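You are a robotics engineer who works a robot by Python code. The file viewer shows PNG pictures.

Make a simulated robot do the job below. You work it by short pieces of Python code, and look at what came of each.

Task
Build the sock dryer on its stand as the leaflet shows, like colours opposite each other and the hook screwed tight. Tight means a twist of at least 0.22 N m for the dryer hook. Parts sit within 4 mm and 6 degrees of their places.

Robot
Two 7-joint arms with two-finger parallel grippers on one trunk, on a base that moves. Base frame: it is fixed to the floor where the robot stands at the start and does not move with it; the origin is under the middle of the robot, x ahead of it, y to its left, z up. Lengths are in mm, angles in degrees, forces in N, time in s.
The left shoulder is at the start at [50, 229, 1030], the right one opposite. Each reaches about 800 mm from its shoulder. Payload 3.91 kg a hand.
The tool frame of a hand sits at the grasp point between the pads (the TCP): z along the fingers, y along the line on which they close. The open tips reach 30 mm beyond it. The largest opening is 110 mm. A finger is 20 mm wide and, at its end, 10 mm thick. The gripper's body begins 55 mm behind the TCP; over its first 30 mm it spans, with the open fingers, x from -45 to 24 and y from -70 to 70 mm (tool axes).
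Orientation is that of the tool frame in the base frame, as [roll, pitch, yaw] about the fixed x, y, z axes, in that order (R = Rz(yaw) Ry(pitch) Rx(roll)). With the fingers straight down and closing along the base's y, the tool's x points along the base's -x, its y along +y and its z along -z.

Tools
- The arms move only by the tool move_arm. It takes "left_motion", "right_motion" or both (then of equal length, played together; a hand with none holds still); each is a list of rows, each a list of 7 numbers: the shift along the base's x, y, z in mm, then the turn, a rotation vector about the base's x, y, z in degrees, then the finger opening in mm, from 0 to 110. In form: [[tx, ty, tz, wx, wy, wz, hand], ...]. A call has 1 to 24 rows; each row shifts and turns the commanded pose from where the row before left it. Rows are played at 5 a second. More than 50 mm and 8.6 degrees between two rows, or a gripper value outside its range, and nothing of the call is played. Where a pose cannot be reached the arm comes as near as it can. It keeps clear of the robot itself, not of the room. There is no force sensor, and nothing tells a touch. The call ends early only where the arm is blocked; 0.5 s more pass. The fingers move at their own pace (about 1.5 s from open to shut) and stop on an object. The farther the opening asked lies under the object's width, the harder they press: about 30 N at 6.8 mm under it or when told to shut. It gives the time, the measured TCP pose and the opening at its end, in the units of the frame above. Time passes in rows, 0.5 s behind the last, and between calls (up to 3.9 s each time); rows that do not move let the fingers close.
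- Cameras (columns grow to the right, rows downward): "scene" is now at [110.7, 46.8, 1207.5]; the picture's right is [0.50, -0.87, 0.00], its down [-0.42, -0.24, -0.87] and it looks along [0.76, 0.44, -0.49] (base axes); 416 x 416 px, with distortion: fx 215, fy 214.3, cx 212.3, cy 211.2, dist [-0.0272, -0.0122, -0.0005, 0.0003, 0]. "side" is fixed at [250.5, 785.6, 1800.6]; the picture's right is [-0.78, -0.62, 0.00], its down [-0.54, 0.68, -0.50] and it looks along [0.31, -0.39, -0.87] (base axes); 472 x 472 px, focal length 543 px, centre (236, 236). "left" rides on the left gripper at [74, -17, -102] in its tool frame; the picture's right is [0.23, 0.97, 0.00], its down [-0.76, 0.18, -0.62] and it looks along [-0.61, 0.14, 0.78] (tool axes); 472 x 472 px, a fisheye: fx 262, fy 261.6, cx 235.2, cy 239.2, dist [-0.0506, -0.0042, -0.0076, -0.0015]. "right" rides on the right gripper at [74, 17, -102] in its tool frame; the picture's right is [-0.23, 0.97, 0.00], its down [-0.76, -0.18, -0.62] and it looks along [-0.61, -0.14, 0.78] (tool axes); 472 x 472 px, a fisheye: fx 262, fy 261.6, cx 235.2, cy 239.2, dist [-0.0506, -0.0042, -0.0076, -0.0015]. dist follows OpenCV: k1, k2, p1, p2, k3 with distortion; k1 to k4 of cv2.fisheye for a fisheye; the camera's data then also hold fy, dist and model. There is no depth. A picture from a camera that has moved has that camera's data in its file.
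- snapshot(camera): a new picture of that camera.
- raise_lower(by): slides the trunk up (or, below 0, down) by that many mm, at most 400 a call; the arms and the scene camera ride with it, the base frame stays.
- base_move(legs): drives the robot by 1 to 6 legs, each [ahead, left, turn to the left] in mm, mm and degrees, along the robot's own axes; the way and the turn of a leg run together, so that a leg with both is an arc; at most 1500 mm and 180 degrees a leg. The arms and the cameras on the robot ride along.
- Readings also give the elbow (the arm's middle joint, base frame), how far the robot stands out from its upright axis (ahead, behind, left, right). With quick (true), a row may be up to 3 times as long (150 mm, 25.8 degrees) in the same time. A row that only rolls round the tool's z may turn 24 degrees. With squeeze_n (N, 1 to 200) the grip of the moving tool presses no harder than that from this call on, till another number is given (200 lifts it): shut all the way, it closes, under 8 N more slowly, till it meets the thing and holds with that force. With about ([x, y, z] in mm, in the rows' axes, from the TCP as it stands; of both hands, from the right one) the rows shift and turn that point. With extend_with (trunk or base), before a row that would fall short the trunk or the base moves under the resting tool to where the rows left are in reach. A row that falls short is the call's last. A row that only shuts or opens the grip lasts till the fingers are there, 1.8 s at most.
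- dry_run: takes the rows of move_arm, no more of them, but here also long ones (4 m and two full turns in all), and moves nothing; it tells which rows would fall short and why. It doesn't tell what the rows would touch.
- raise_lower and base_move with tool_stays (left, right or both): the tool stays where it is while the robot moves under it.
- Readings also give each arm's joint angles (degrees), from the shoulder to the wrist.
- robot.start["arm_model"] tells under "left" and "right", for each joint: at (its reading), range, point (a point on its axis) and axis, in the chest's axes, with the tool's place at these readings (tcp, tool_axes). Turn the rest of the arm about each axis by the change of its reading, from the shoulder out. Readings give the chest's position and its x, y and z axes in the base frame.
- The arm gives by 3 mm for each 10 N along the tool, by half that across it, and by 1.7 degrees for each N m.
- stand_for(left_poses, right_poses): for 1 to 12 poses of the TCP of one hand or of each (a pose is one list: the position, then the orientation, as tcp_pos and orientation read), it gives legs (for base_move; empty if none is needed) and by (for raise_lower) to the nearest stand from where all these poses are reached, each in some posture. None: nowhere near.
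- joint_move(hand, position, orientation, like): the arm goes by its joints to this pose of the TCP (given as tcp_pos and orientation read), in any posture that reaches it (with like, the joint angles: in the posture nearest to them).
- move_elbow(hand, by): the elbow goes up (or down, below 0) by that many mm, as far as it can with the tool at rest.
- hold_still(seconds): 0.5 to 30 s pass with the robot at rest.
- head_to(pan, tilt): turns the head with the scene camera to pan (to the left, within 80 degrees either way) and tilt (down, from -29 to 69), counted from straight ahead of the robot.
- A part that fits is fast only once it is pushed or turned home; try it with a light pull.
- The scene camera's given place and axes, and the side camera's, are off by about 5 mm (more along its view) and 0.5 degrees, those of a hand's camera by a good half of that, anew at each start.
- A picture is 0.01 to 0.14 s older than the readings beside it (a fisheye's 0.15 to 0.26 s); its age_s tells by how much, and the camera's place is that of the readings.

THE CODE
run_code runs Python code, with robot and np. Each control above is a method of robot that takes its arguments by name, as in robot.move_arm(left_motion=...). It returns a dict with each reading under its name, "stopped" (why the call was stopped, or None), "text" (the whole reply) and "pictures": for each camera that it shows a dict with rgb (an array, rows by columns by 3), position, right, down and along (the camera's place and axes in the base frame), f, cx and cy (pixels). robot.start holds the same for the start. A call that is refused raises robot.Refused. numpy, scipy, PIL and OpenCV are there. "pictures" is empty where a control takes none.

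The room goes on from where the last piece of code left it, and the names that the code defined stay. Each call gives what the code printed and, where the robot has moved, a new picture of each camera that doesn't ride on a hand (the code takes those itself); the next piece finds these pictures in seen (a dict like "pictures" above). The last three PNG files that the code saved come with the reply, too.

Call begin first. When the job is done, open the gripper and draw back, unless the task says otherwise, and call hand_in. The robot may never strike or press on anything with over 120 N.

Request:
begin()

```text
The code runs in /workdir/runs/start0.
clock: 0.0
left_tcp_pos: [277.5, 407.8, 1144.7]
left_orientation: [-180.0, -0.1, 180.0]
left_grip_width: 109.9
left_joint angles: [17.1, 124.8, 14.9, 100.8, 132.5, -112.1, 18.7]
left_elbow: [15.0, 481.5, 1207.4]
right_tcp_pos: [351.1, 20.0, 1216.1]
right_orientation: [180.0, 0.0, 180.0]
right_grip_width: 110.0
right_joint angles: [139.3, 3.5, -86.4, 62.5, -45.8, 115.2, -109.0]
right_elbow: [253.1, -228.5, 1266.4]
trunk travel left (down, up): [-250.0, 253.0]
robot x, y, heading: [-3.2, 0.0, -0.1]
stands out: [397.0, 295.0, 551.0, 295.0]
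chest position: [0.0, -0.5, 1029.9]
chest axes: [[1.0, 0.0, 0.0], [0.0, 1.0, 0.0], [0.0, 0.0, 1.0]]
head pan, tilt: [29.9, 29.2]
at 0 s; pictures: scene, side
```

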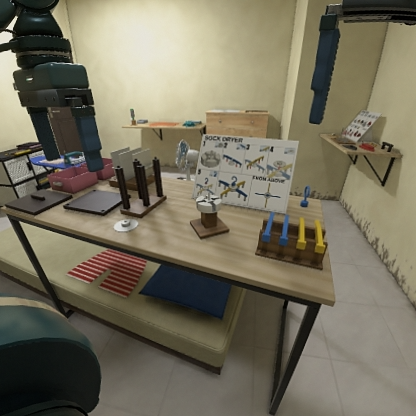

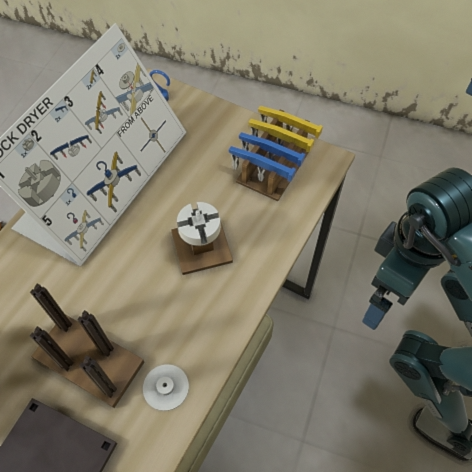

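```python
import numpy as np, cv2
from PIL import Image
print(robot.start.keys())
for k,v in robot.start.items():
    if k not in('pictures','text'): print(k,v)
for c,p in robot.start['pictures'].items():
    print(c,{k:v for k,v in p.items() if k!='rgb'})
def up(img,name,s=3,box=None):
    if box: img=img[box[1]:box[3],box[0]:box[2]]
    Image.fromarray(img).resize((int(img.shape[1]*s),int(img.shape[0]*s)),Image.LANCZOS).save(name)
up(robot.start['pictures']['scene']['rgb'],'a.png',3)
up(robot.start['pictures']['side']['rgb'],'b.png',3)
```

```text
dict_keys(['stopped', 'text', 'clock', 'left_tcp_pos', 'left_orientation', 'left_grip_width', 'left_joint angles', 'left_elbow', 'right_tcp_pos', 'right_orientation', 'right_grip_width', 'right_joint angles', 'right_elbow', 'trunk travel left (down, up)', 'robot x, y, heading', 'stands out', 'chest position', 'chest axes', 'head pan, tilt', 'pictures', 'arm_model'])
stopped None
clock 0.0
left_tcp_pos [277.5, 407.8, 1144.7]
left_orientation [-180.0, -0.1, 180.0]
left_grip_width 109.9
left_joint angles [17.1, 124.8, 14.9, 100.8, 132.5, -112.1, 18.7]
left_elbow [15.0, 481.5, 1207.4]
right_tcp_pos [351.1, 20.0, 1216.1]
right_orientation [180.0, 0.0, 180.0]
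right_grip_width 110.0
right_joint angles [139.3, 3.5, -86.4, 62.5, -45.8, 115.2, -109.0]
right_elbow [253.1, -228.5, 1266.4]
trunk travel left (down, up) [-250.0, 253.0]
robot x, y, heading [-3.2, 0.0, -0.1]
stands out [397.0, 295.0, 551.0, 295.0]
chest position [0.0, -0.5, 1029.9]
chest axes [[1.0, 0.0, 0.0], [0.0, 1.0, 0.0], [0.0, 0.0, 1.0]]
head pan, tilt [29.9, 29.2]
arm_model {'left': {'at': [17.1, 124.8, 14.92, 100.77, 132.5, -112.07, 18.71], 'range': [[-66.0, 170.0], [-23.0, 147.0], [-147.0, 147.0], [2.0, 144.0], [-164.0, 164.0], [-115.0, 115.0], [-172.0, 172.0]], 'point': [[50.0, 164.6, 0.0], [50.0, 229.0, 0.0], [34.4, 305.4, 50.7], [15.2, 480.6, 178.8], [99.4, 467.6, 227.4], [278.4, 406.9, 304.1], [278.4, 406.9, 249.1]], 'axis': [[0.0, -1.0, 0.0], [0.9558, 0.0, 0.2941], [0.1678, -0.8212, -0.5454], [0.4794, 0.5514, -0.6827], [-0.8776, 0.2977, -0.3758], [-0.321, -0.9471, -0.0008], [-0.0003, -0.0007, 1.0]], 'slides': [False, False, False, False, False, False, False], 'tcp': [278.5, 407.0, 114.1], 'tool_axes': [[-1.0, 0.0002, -0.0003], [0.0002, 1.0, 0.0007], [0.0003, 0.0007, -1.0]]}, 'right': {'at': [139.28, 3.54, -86.44, 62.51, -45.77, 115.16, -108.98], 'range': [[-66.0, 170.0], [-23.0, 147.0], [-147.0, 147.0], [2.0, 144.0], [-164.0, 164.0], [-115.0, 115.0], [-172.0, 172.0]], 'point': [[50.0, -164.6, 0.0], [50.0, -229.0, 0.0], [110.6, -234.7, 70.4], [251.7, -228.2, 236.3], [291.6, -156.4, 289.8], [351.6, 18.1, 376.8], [351.7, 18.1, 321.8]], 'axis': [[0.0, -1.0, 0.0], [0.7579, 0.0, -0.6523], [0.6511, -0.0617, 0.7565], [-0.759, -0.062, 0.6482], [0.2944, 0.8552, 0.4265], [-0.9455, 0.3255, 0.0001], [0.0004, 0.0015, -1.0]], 'slides': [False, False, False, False, False, False, False], 'tcp': [351.7, 18.3, 186.8], 'tool_axes': [[-1.0, 0.0003, -0.0004], [0.0003, 1.0, 0.0015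], [0.0004, 0.0015, -1.0]]}}
scene {'position': array([ 110.7,   46.8, 1207.5]), 'right': array([ 0.4991, -0.8665,  0.    ]), 'down': array([-0.423 , -0.2436, -0.8728]), 'along': array([ 0.7563,  0.4356, -0.4881]), 'f': 215.0, 'cx': 212.3, 'cy': 211.2, 'fy': 214.3, 'dist': array([-0.0272, -0.0122, -0.0005,  0.0003,  0.    ]), 'model': 'radial', 'age_s': 0.036}
right {'position': array([ 277.7,   35.2, 1318. ]), 'right': array([0.2271, 0.9739, 0.0018]), 'down': array([ 0.7619, -0.1788,  0.6226]), 'along': array([ 0.6066, -0.14  , -0.7826]), 'f': 262.0, 'cx': 235.2, 'cy': 239.2, 'fy': 261.6, 'dist': array([-0.0506, -0.0042, -0.0076, -0.0015]), 'model': 'fisheye', 'age_s': 0.209}
left {'position': array([ 206. ,  390.2, 1246.9]), 'right': array([-0.2268,  0.9739,  0.001 ]), 'down': array([0.7613, 0.1767, 0.6238]), 'along': array([ 0.6074,  0.1423, -0.7816]), 'f': 262.0, 'cx': 235.2, 'cy': 239.2, 'fy': 261.6, 'dist': array([-0.0506, -0.0042, -0.0076, -0.0015]), 'model': 'fisheye', 'age_s': 0.165}
side {'position': array([ 250.5,  785.6, 1800.6]), 'right': array([-0.7811, -0.6244,  0.    ]), 'down': array([-0.5405,  0.676 , -0.5009]), 'along': array([ 0.3128, -0.3912, -0.8655]), 'f': 542.7, 'cx': 236.0, 'cy': 236.0, 'age_s': 0.045}
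at 0 s; pictures: a.png, b.png
```

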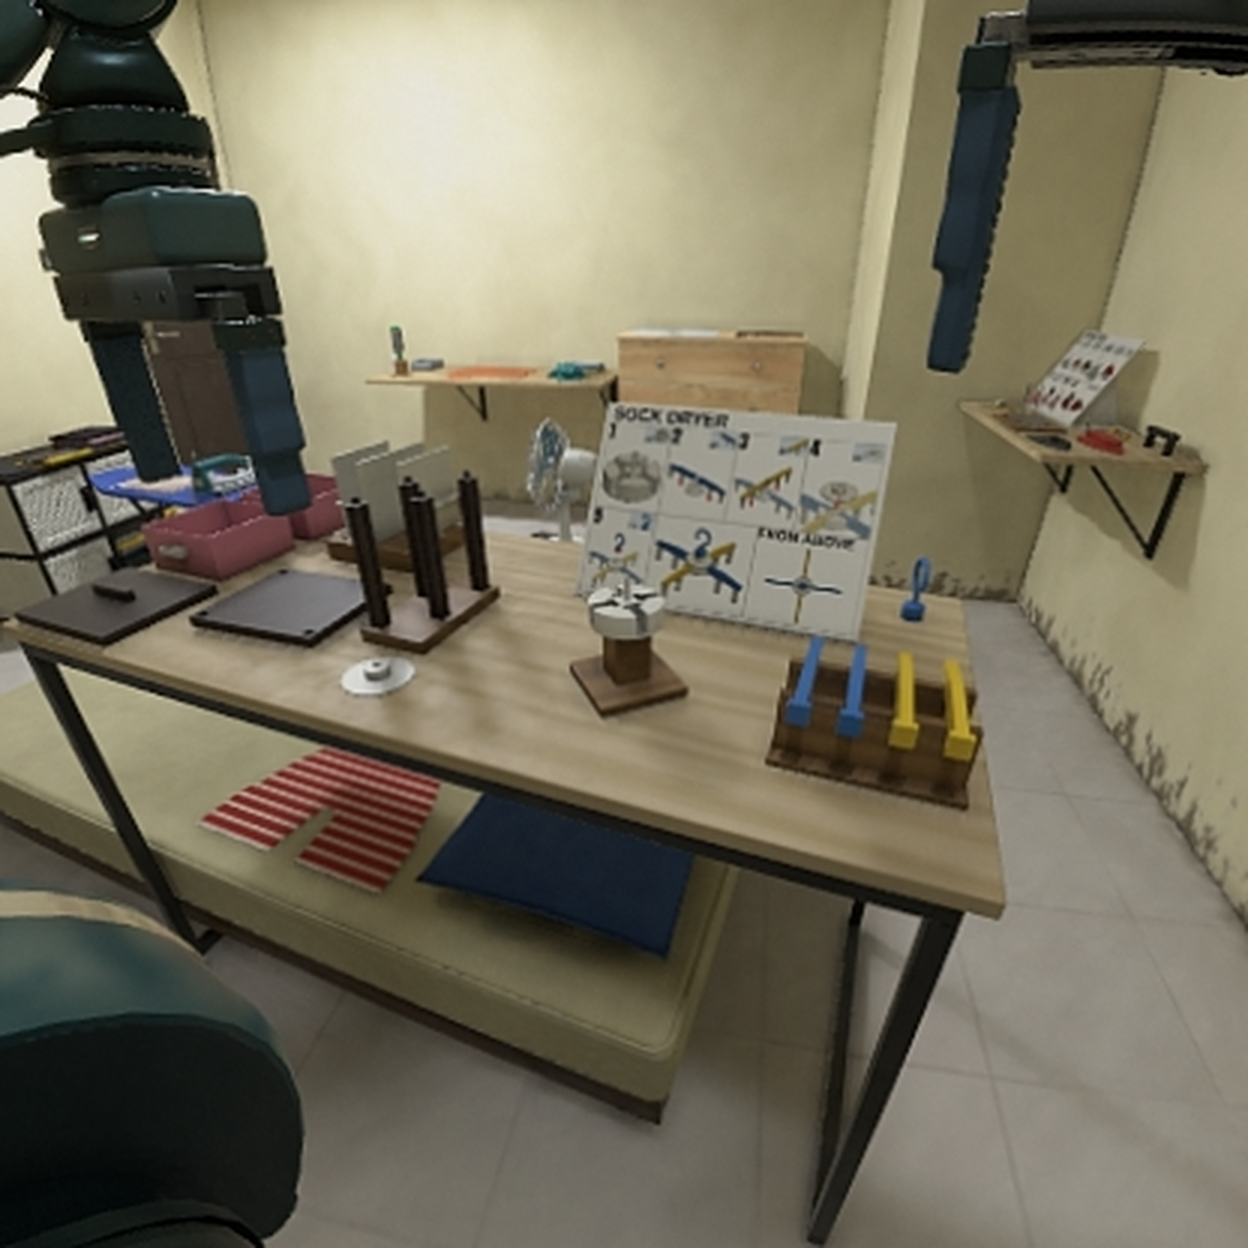

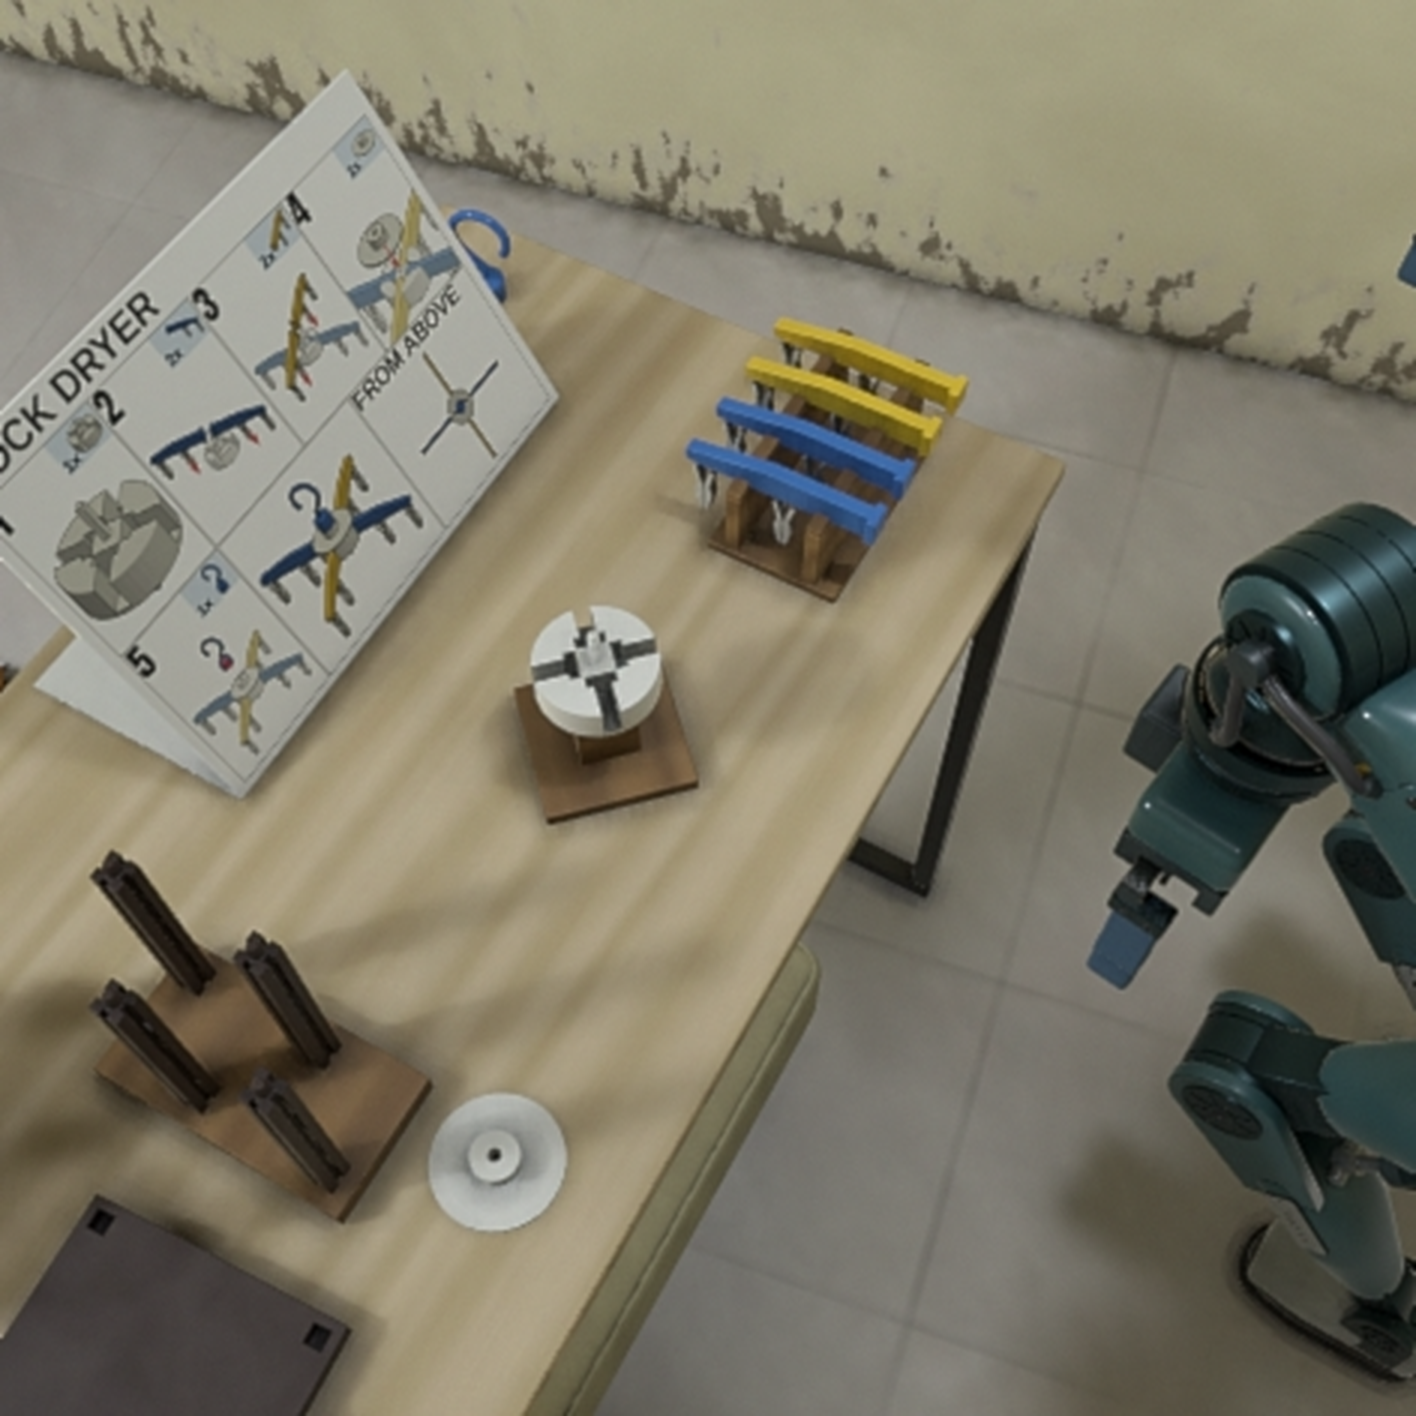

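```python
from scipy.spatial.transform import Rotation as Rot
def Kd(p):
    K=np.array([[p['f'],0,p['cx']],[0,p.get('fy',p['f']),p['cy']],[0,0,1.]])
    return K,np.array(p.get('dist',np.zeros(5)),float)
def ray(p,uv):
    K,d=Kd(p); a=np.array(uv,float).reshape(-1,1,2)
    if p.get('model')=='fisheye': n=cv2.fisheye.undistortPoints(a,K,d.reshape(4,1))
    else: n=cv2.undistortPoints(a,K,d)
    n=n.reshape(-1,2)
    r=n[:,:1]*p['right']+n[:,1:]*p['down']+p['along']
    r/=np.linalg.norm(r,axis=1,keepdims=True)
    return r[0] if np.ndim(uv)==1 else r
def proj(p,X):
    K,d=Kd(p); X=np.array(X,float); one=X.ndim==1
    Q=(X.reshape(-1,3)-p['position'])@np.array([p['right'],p['down'],p['along']]).T
    if p.get('model')=='fisheye': u,_=cv2.fisheye.projectPoints(Q.reshape(-1,1,3),np.zeros(3),np.zeros(3),K,d.reshape(4,1))
    else: u,_=cv2.projectPoints(Q,np.zeros(3),np.zeros(3),K,d)
    u=u.reshape(-1,2); return u[0] if one else u
def onz(p,uv,z):
    r=ray(p,uv); t=(z-p['position'][2])/r[...,2]
    return p['position']+r*(t[...,None] if np.ndim(t) else t)
def tri(*obs):
    A=np.zeros((3,3));b=np.zeros(3)
    for p,uv in obs:
        r=ray(p,uv);M=np.eye(3)-np.outer(r,r);A+=M;b+=M@p['position']
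    X=np.linalg.solve(A,b)
    return X.round(1),[np.round(proj(p,X)-uv,1) for p,uv in obs]
S=robot.start['pictures']; sc=S['scene']; sd=S['side']
f=lambda a:(np.array(a)+.5)/3-.5
print('cap',tri((sc,f((377,663))),(sd,f((494,1154)))))
print('hub',tri((sc,f((626,595))),(sd,f((597,660)))))
print('table corner',tri((sc,f((1003,905))),(sd,f((1063,462)))))
print('hook top',tri((sc,f((921,560))),(sd,f((478,212)))))
print('blue1 T',tri((sc,f((798,706))),(sd,f((878,510)))))
print('blue1 tip',tri((sc,f((817,638))),(sd,f((692,445)))))
print('y2 T',tri((sc,f((962,738))),(sd,f((960,382)))))
print('y2 tip',tri((sc,f((950,662))),(sd,f((780,324)))))
print('leaf TR',tri((sc,f((895,423))),(sd,f((346,70)))))
print('leaf BR',tri((sc,f((858,640))),(sd,f((558,398)))))
print('leaf BL',tri((sc,f((573,602))),(sd,f((243,797)))))
up(S['left']['rgb'],'a.png',2);up(S['right']['rgb'],'b.png',2)
```

```text
cap (array([525.3, 658.6, 792.7]), [array([-1.3,  0.8]), array([-1.2, -2.7])])
hub (array([665. , 386.8, 891. ]), [array([-1.4,  1. ]), array([-0.5, -2.9])])
table corner (array([544.9, -36.7, 771.7]), [array([-0.6,  0.4]), array([-0. , -0.7])])
hook top (array([1022.3,  118.6,  865.1]), [array([ 0.2, -0.2]), array([-0.1,  0.4])])
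blue1 T (array([596.7, 159.5, 866. ]), [array([-0.1,  0. ]), array([-0. , -0.1])])
blue1 tip (array([745.8, 186.3, 854.4]), [array([-0.7,  0.5]), array([-0. , -1.3])])
y2 T (array([618.3,  24. , 866.9]), [array([-0.2,  0.2]), array([-0. , -0.3])])
y2 tip (array([767.4,  50.2, 853.8]), [array([-0.6,  0.4]), array([ 0.1, -1. ])])
leaf TR (array([1051.4,  192.2, 1035.9]), [array([-0.3,  0.3]), array([ 0.1, -0.8])])
leaf BR (array([902.8, 167.3, 778.6]), [array([-0.9,  0.7]), array([-0. , -1.8])])
leaf BL (array([838.8, 581.7, 763.9]), [array([ 0.1, -0.1]), array([0. , 0.3])])
at 0 s; pictures: a.png, b.png
```

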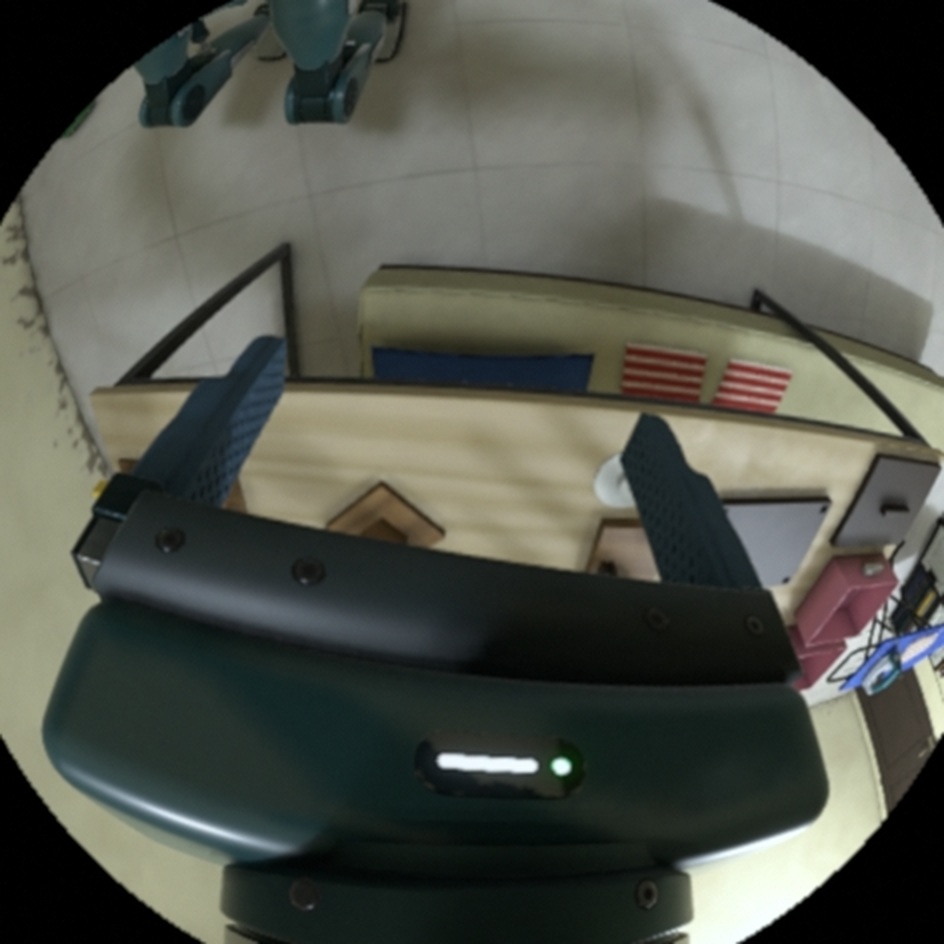

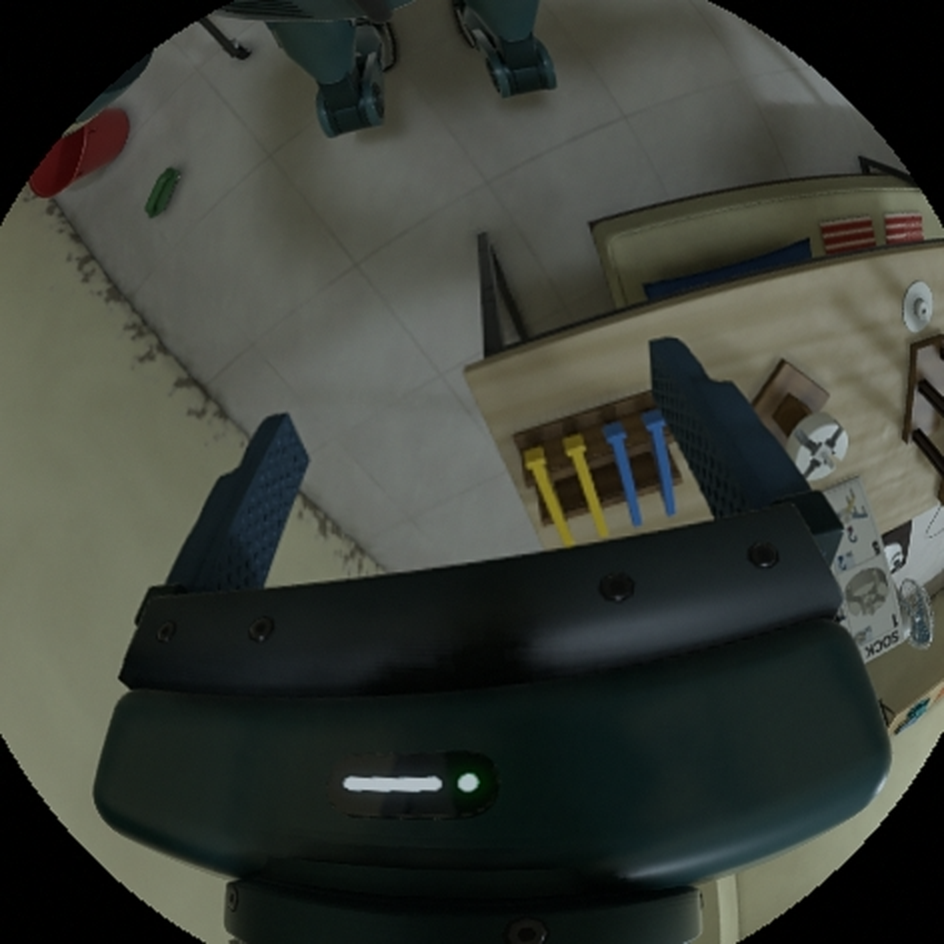

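```python
g=lambda a:(np.array(a)+.5)/2-.5
L=S['left'];Rr=S['right']
print('L knee',tri((L,g((318,120))),(Rr,g((530,90)))))
print('R knee',tri((L,g((167,124))),(Rr,g((355,130)))))
print('table leg foot',tri((L,g((287,243))),(Rr,g((483,234)))), onz(sd,f((925,895)),0), onz(sc,f((820,1243)),0))
print('mattress corner',tri((L,g((372,275))),(Rr,g((593,223))),(sc,f((665,1060)))))
print('table corner',tri((L,g((92,390))),(Rr,g((465,369))),(sc,f((1003,905))),(sd,f((1063,462)))))
for uv in [(0,55),(700,225),(1416,405)]: print('wall',onz(sd,f(uv),0))
for uv in [(1020,600),(1248,960),(870,595)]: print('wall sc',onz(sc,f(uv),0))
for uv in [(1063,462),(830,900),(525,1416),(500,215)]: print('edge',onz(sd,f(uv),770))
for uv in [(1003,905),(962,600),(0,625),(500,535)]: print('edge sc',onz(sc,f(uv),770))
print(robot.stand_for(right_poses=[[1022,118,830,180,0,180]]))
print(robot.stand_for(right_poses=[[680,100,860,180,0,190],[665,387,900,180,0,180]]))
```

```text
L knee (array([212.6, 151. , 418.1]), [array([ 0. , -0.4]), array([0.2, 0.3])])
R knee (array([ 212. , -147.1,  405.5]), [array([ 0. , -0.2]), array([0.1, 0.2])])
table leg foot (array([542.3,   7.7,  14.7]), [array([-0. , -0.4]), array([0.2, 0.4])]) [538.18010517  11.26612861   0.        ] [543.43248576  -7.79807348   0.        ]
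mattress corner (array([525. , 253. , 256.5]), [array([-3.4,  0.2]), array([3.9, 3.4]), array([-2.1,  5. ])])
table corner (array([544.1, -34.3, 770.6]), [array([-1., -0.]), array([-0.6,  1.1]), array([-1.9,  0.5]), array([-0.4,  0.3])])
wall [2608.86932783 -273.77934267    0.        ]
wall [ 1.45107226e+03 -6.93663020e+02 -2.27373675e-13]
wall [  424.34134989 -1053.71055131     0.        ]
wall sc [3064.3597334  -145.32315441    0.        ]
wall sc [1409.85564939 -663.20500473    0.        ]
wall sc [2787.77167668  429.86985145    0.        ]
edge [544.16109038 -36.15694808 770.        ]
edge [463.85409082 386.07672815 770.        ]
edge [408.81321032 759.82933121 770.        ]
edge [1084.0165184    40.06330548  770.        ]
edge sc [548.53555866 -38.33460508 770.        ]
edge sc [1134.60582444   56.8730426   770.        ]
edge sc [ 337.60904955 1277.13710038  770.        ]
edge sc [997.75558635 864.40367269 770.        ]
{'stopped': None, 'text': 'legs: [[750.0, -300.0, 0.0], [0.0, 0.0, 60.0]]\nby: 0.0', 'legs': [[750.0, -300.0, 0.0], [0.0, 0.0, 60.0]], 'by': 0.0, 'pictures': {}}
{'stopped': None, 'text': 'legs: [[150.0, 375.0, 0.0], [0.0, 0.0, 15.0]]\nby: 0.0', 'legs': [[150.0, 375.0, 0.0], [0.0, 0.0, 15.0]], 'by': 0.0, 'pictures': {}}
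at 0 s; pictures: scene, side
```

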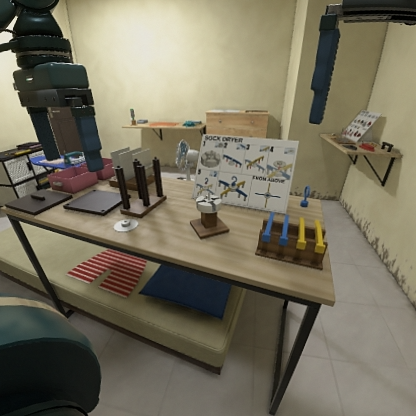

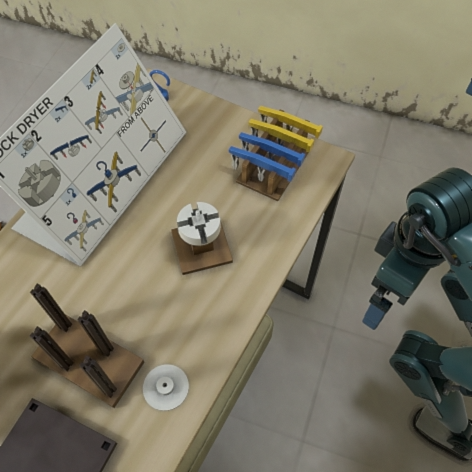

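```python
r=robot.base_move(legs=[[225,216,0],[0,0,9.3]]);print(r['text'])
r=robot.head_to(pan=5,tilt=30);print(r['text'])
p=robot.snapshot(camera='scene')['pictures']['scene'];up(p['rgb'],'a.png',3)
```

```text
clock: 3.3
left_tcp_pos: [435.7, 664.9, 1144.4]
left_orientation: [-180.0, -0.1, -170.8]
left_grip_width: 109.9
left_joint angles: [17.1, 124.8, 14.9, 100.8, 132.5, -112.1, 18.7]
left_elbow: [161.3, 693.0, 1209.5]
right_tcp_pos: [571.4, 292.8, 1216.6]
right_orientation: [179.9, 0.0, -170.8]
right_grip_width: 110.0
right_joint angles: [139.3, 3.5, -86.4, 62.5, -45.8, 115.2, -109.0]
right_elbow: [514.8, 33.3, 1266.1]
trunk travel left (down, up): [-250.0, 253.0]
robot x, y, heading: [228.5, 219.5, 9.4]
stands out: [397.0, 295.0, 551.0, 295.0]
chest position: [226.6, 217.1, 1030.3]
chest axes: [[0.987, 0.161, -0.0001], [-0.161, 0.987, 0.0001], [0.0001, -0.0001, 1.0]]
head pan, tilt: [29.9, 29.2]
clock: 4.6
left_tcp_pos: [435.5, 665.1, 1144.5]
left_orientation: [180.0, -0.1, -170.8]
left_grip_width: 109.9
left_joint angles: [17.1, 124.8, 14.9, 100.8, 132.5, -112.1, 18.7]
left_elbow: [161.3, 693.0, 1209.5]
right_tcp_pos: [571.3, 293.0, 1216.6]
right_orientation: [179.9, 0.0, -170.6]
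right_grip_width: 110.0
right_joint angles: [139.3, 3.5, -86.4, 62.5, -45.8, 115.2, -109.0]
right_elbow: [514.8, 33.3, 1266.1]
trunk travel left (down, up): [-250.0, 253.0]
robot x, y, heading: [228.5, 219.5, 9.4]
stands out: [397.0, 295.0, 551.0, 295.0]
chest position: [226.5, 217.2, 1030.3]
chest axes: [[0.9869, 0.1612, 0.0], [-0.1612, 0.9869, 0.0], [0.0, 0.0, 1.0]]
head pan, tilt: [5.0, 30.0]
at 5 s; pictures: scene, side, a.png
```

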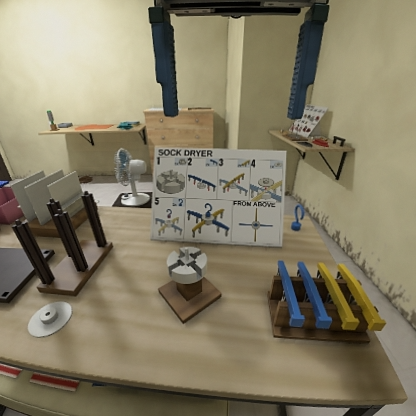

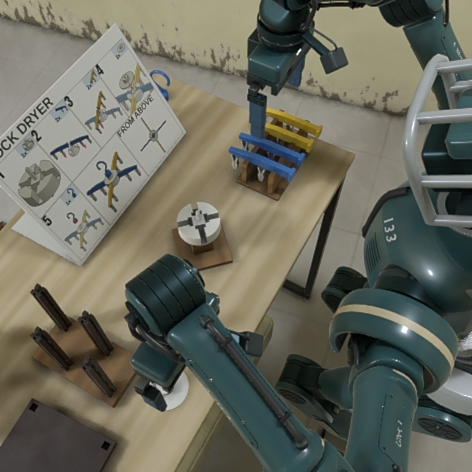

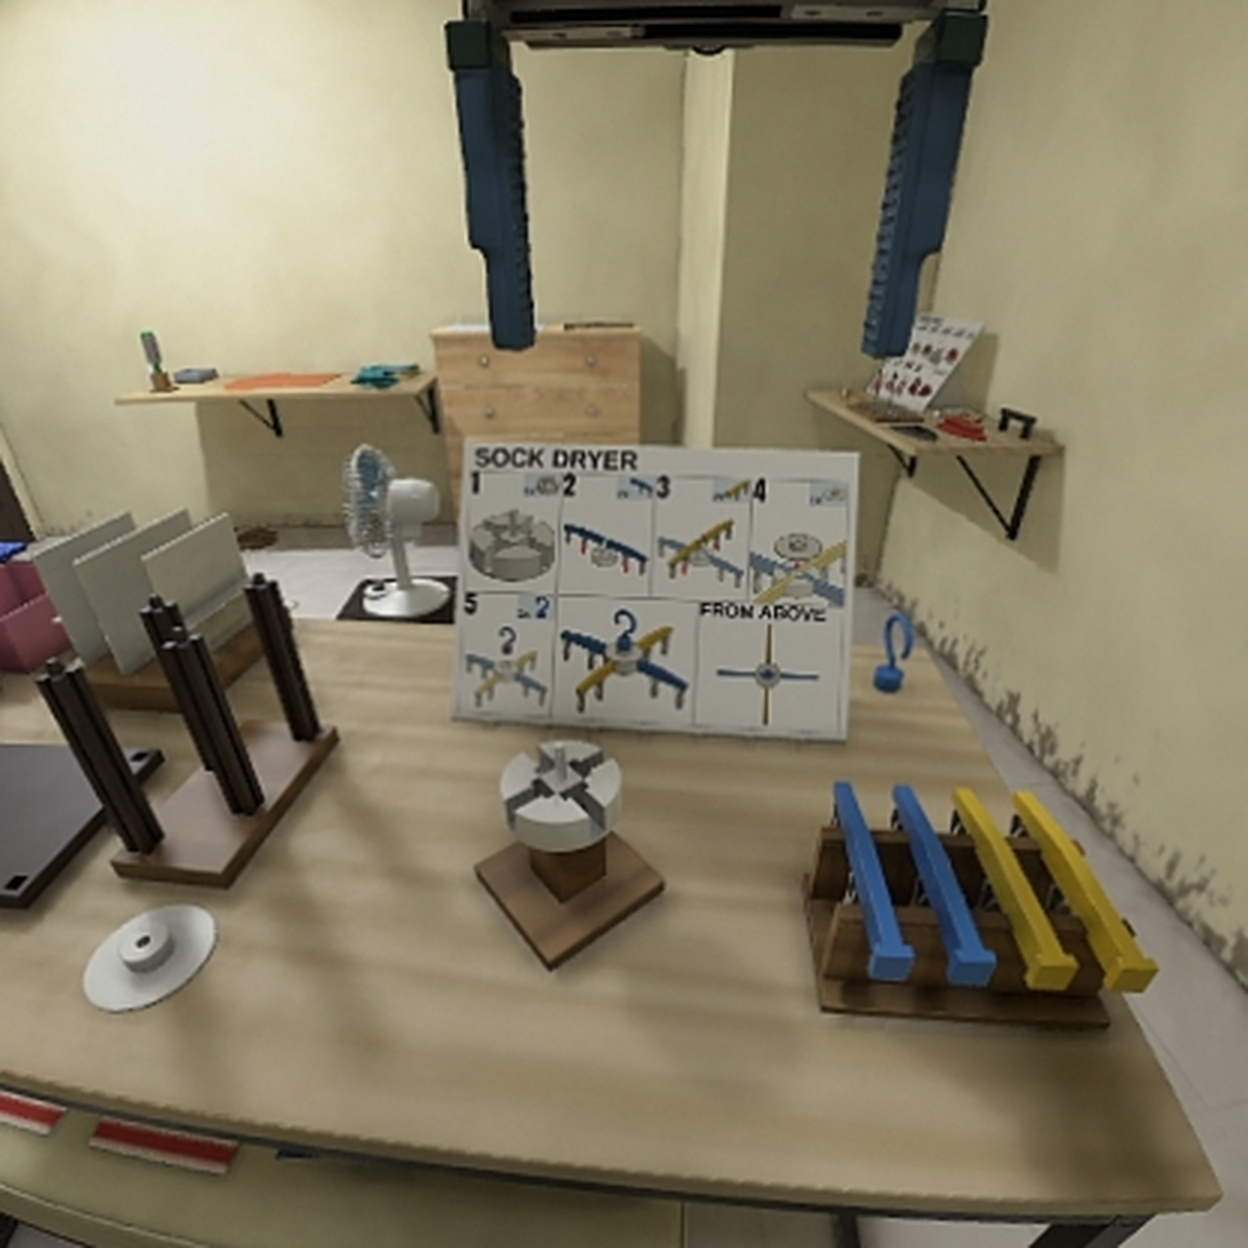

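```python
TH=np.radians(9.3);U=np.array([np.cos(TH),np.sin(TH),0]);V=np.array([-np.sin(TH),np.cos(TH),0]);Z=np.array([0,0,1.]);O=np.array([545.,-36,0])
def T(u,v,z): return O+u*U+v*V+z*Z
def toT(X): X=np.array(X,float)-O; return np.round(np.stack([X@U,X@V,X@Z],-1),1)
ST={}
def upd(r):
    for k,v in r.items():
        if k not in('pictures','text'): ST[k]=v
    return r
def pose(h): return np.array(ST[h+'_tcp_pos'],float),Rot.from_euler('xyz',ST[h+'_orientation'],degrees=True)
def Rdown(yaw,tilt=0):
    # yaw: heading of the tool's -x (base frame); tilt: fingers lean toward that heading
    return Rot.from_euler('z',yaw,degrees=True)*Rot.from_euler('y',-tilt,degrees=True)*Rot.from_euler('xyz',[180,0,180],degrees=True)
GR={'left':110,'right':110}
def rows_to(h,pos=None,R=None,grip=None,step=30,astep=7,frm=None):
    p0,R0=frm if frm is not None else pose(h)
    d=np.zeros(3) if pos is None else np.array(pos,float)-p0
    w=np.zeros(3) if R is None else (R*R0.inv()).as_rotvec(degrees=True)
    n=max(1,int(np.ceil(max(np.linalg.norm(d)/step,np.linalg.norm(w)/astep))))
    gg=GR[h] if grip is None else grip
    return [[*map(float,d/n),*map(float,w/n),float(gg)] for _ in range(n)]
def play(h,rows,**kw):
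    for i in range(0,len(rows),24):
        r=upd(robot.move_arm(**{h+'_motion':rows[i:i+24]},**kw)); GR[h]=rows[i:i+24][-1][6]
        if r['stopped']: print('STOPPED',r['stopped']);break
    return r
def show(h):
    p,R=pose(h);print(h,'tcp',p,'T',toT(p),'ori',ST[h+'_orientation'],'grip',ST[h+'_grip_width'],'q',ST[h+'_joint angles'],'elbowT',toT(ST[h+'_elbow']),'t',ST['clock'])
def goto(h,pos=None,R=None,grip=None,step=30,astep=7,quiet=False,**kw):
    r=play(h,rows_to(h,pos,R,grip,step,astep),**kw)
    if not quiet: show(h)
    return r
def dry(h,pos=None,R=None):
    r=robot.dry_run(**{h+'_motion':rows_to(h,pos,R,step=45,astep=8)[:24]});print(r['text'])
def snap(c):
    r=robot.snapshot(camera=c);return r['pictures'][c]
upd(robot.hold_still(seconds=0.5))
dry('right',T(380,352,1030),Rdown(9.3,40))
```

```text
every row is in reach
at 5 s; pictures: scene, side
```

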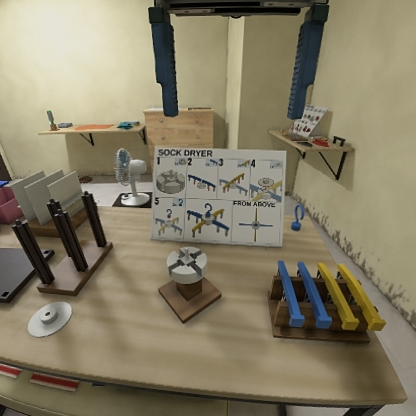

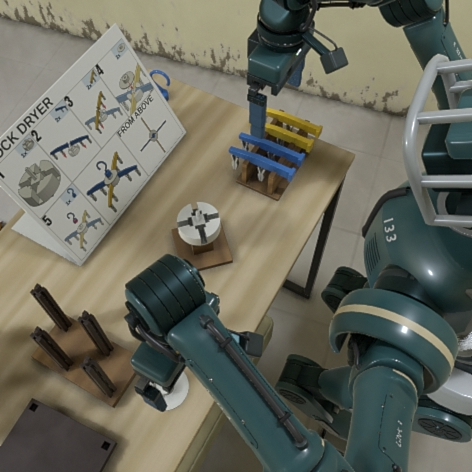

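```python
goto('right',T(380,352,1050),Rdown(9.3,45))
p=snap('right');P1=p;up(np.ascontiguousarray(p['rgb'][::-1,::-1]),'a.png',3)
```

```text
right tcp [ 863.1  373.5 1050.7] T [ 380.1  352.7 1050.7] ori [-180.0, 44.8, -170.9] grip 110.0 q [120.4, -7.1, -115.3, 51.3, -87.0, 63.0, -118.9] elbowT [  45.4  133.2 1179.3] t 8.0
at 8 s; pictures: scene, side, a.png
```

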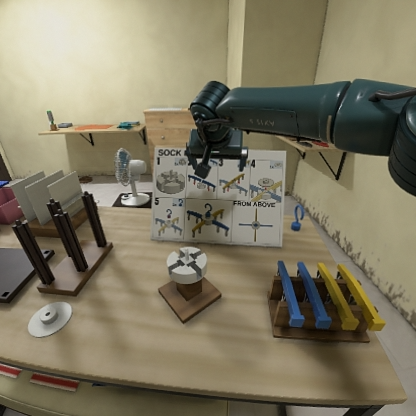

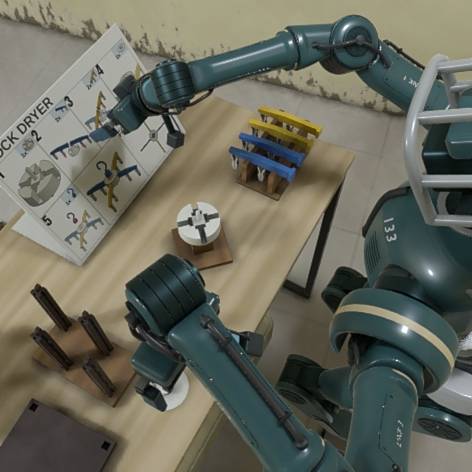

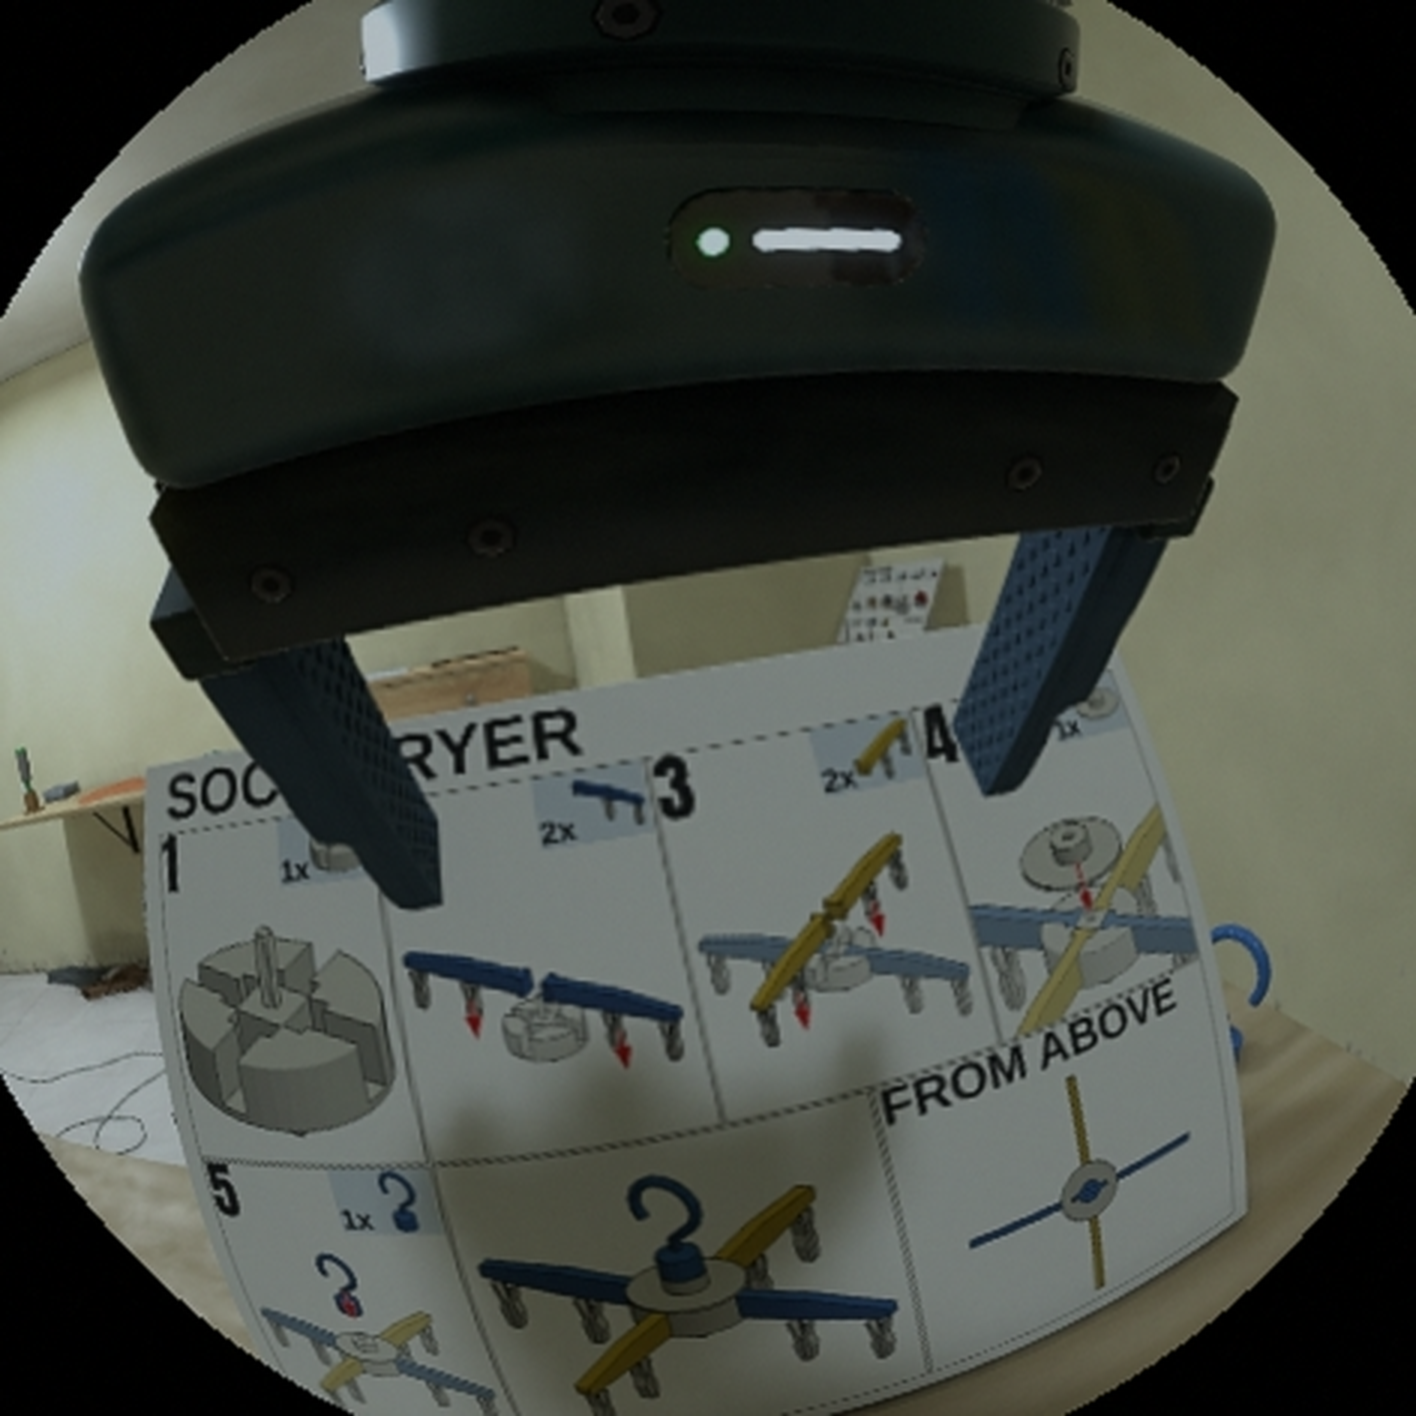

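```python
def bright(img,gain=None):
    a=img.astype(float)
    if gain is None: gain=235/np.percentile(a,99)
    return np.clip(a*gain,0,255).astype(np.uint8)
def virt(p,target,half=60,n=900,upv=None,gain=None):
    # virtual pinhole picture from p's place aimed at target
    a=np.array(target,float)-p['position'];dist=np.linalg.norm(a);a/=dist
    if upv is None: upv=Z if abs(a[2])<0.85 else U
    rt=np.cross(a,upv);rt/=np.linalg.norm(rt);dn=np.cross(a,rt)
    f_=n/2/half*dist
    q=dict(position=p['position'],right=rt,down=dn,along=a,f=f_,cx=(n-1)/2,cy=(n-1)/2)
    xs,ys=np.meshgrid((np.arange(n)-q['cx'])/f_,(np.arange(n)-q['cy'])/f_)
    X=p['position']+100*(xs[...,None]*rt+ys[...,None]*dn+a)
    uv=proj(p,X.reshape(-1,3)).reshape(n,n,2).astype(np.float32)
    q['rgb']=bright(cv2.remap(p['rgb'],uv[...,0],uv[...,1],cv2.INTER_CUBIC),gain)
    return q
def sv(img,name): Image.fromarray(img).save(name)
goto('right',T(261,398,1030),Rdown(9.3))
goto('right',T(255,410,965),Rdown(9.3))
robot.hold_still(seconds=0.5)
H1=snap('right');up(np.ascontiguousarray(H1['rgb'][::-1,::-1]),'a.png',2)
vh1=virt(H1,T(187,398,880),70);sv(vh1['rgb'],'b.png')
```

```text
right tcp [ 737.   395.9 1029.1] T [ 259.3  395.2 1029.1] ori [179.6, 0.4, -170.8] grip 110.0 q [111.4, -22.4, -90.3, 19.3, -75.2, 105.2, -136.1] elbowT [  38.6  207.5 1134.3] t 10.0
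right tcp [730.4 410.9 966.3] T [255.2 411.1 966.3] ori [-179.7, -0.2, -170.9] grip 110.0 q [105.3, -19.7, -92.1, 29.9, -76.6, 99.1, -129.5] elbowT [  54.4  197.5 1106.3] t 11.0
at 11 s; pictures: scene, side, a.png, b.png
```

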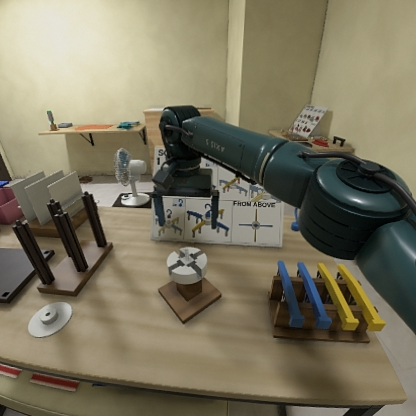

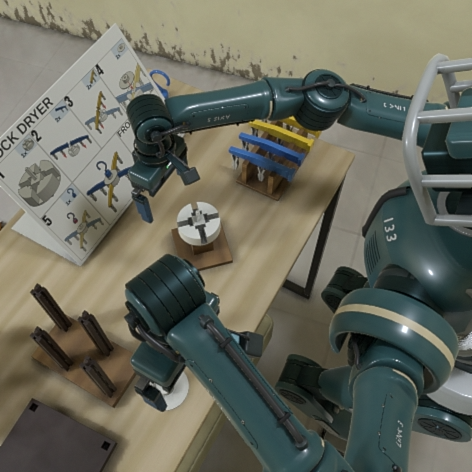

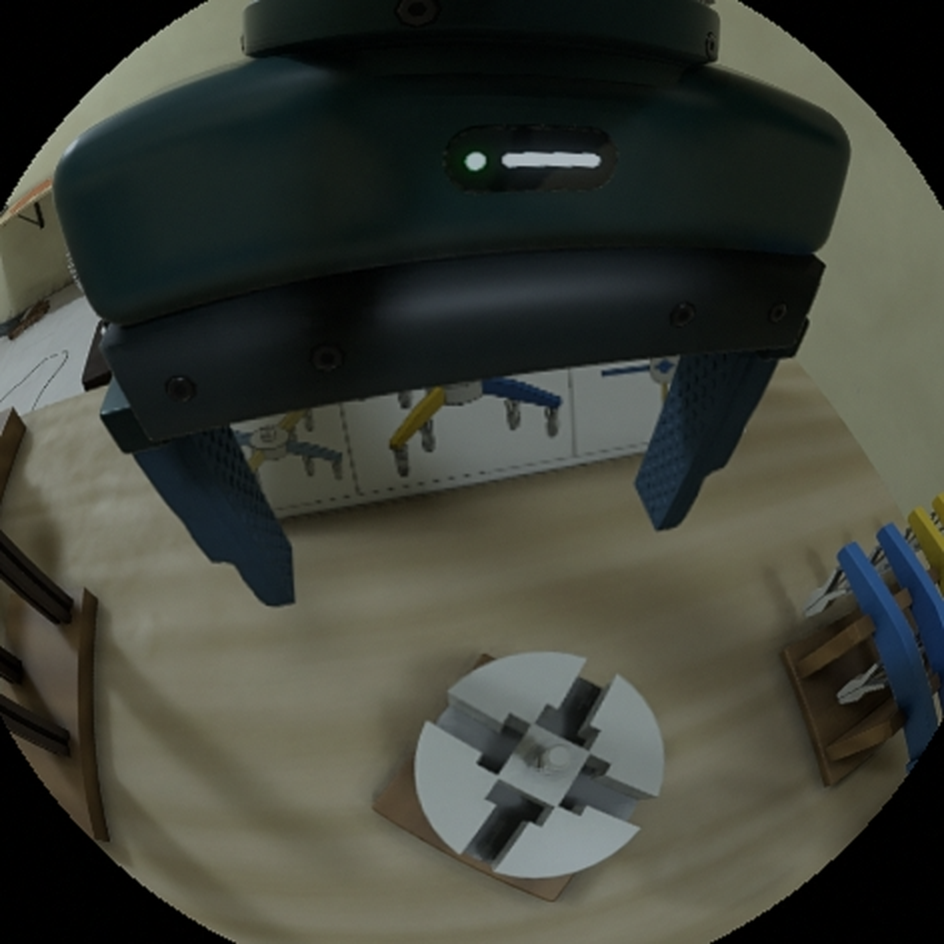

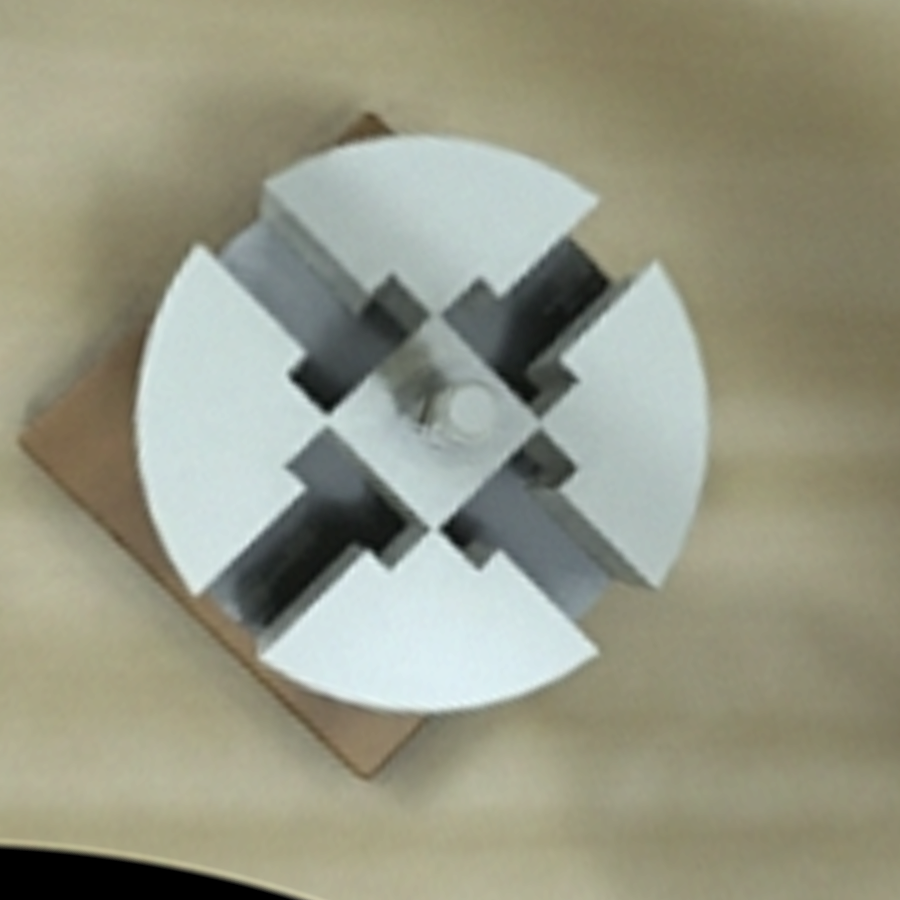

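```python
HV=[H1]
def look(h,pos,R,**kw):
    goto(h,pos,R,**kw);upd(robot.hold_still(seconds=0.5));p=snap(h);p['tcp']=pose(h);return p
H1['tcp']=pose('right')
HV.append(look('right',T(170,400,965),Rdown(9.3)))
HV.append(look('right',T(187,340,965),Rdown(9.3-45)))
HV.append(look('right',T(160,350,965),Rdown(9.3-135)))
ims=[virt(p,T(187,398,880),70,n=600,upv=U)['rgb'] for p in HV]
sv(np.vstack([np.hstack(ims[:2]),np.hstack(ims[2:])]),'a.png')
```

```text
right tcp [647.5 389.6 962.7] T [169.9 403.4 962.7] ori [-180.0, 0.4, -170.6] grip 110.0 q [106.9, -5.2, -89.4, 68.5, -74.3, 95.2, -105.8] elbowT [  68.7  121.  1120.3] t 12.5
right tcp [677.  328.  967.2] T [189.1 337.9 967.2] ori [180.0, 0.0, 144.5] grip 110.0 q [108.6, 5.8, -92.3, 76.1, -71.8, 94.1, -64.5] elbowT [  68.6   63.6 1128.4] t 14.8
right tcp [645.6 333.9 964.1] T [159.1 348.8 964.1] ori [179.8, 0.0, 53.9] grip 110.0 q [116.0, 4.9, -100.2, 81.8, -63.3, 86.6, 29.0] elbowT [  57.8   66.1 1162.7] t 18.4
at 19 s; pictures: scene, side, a.png
```

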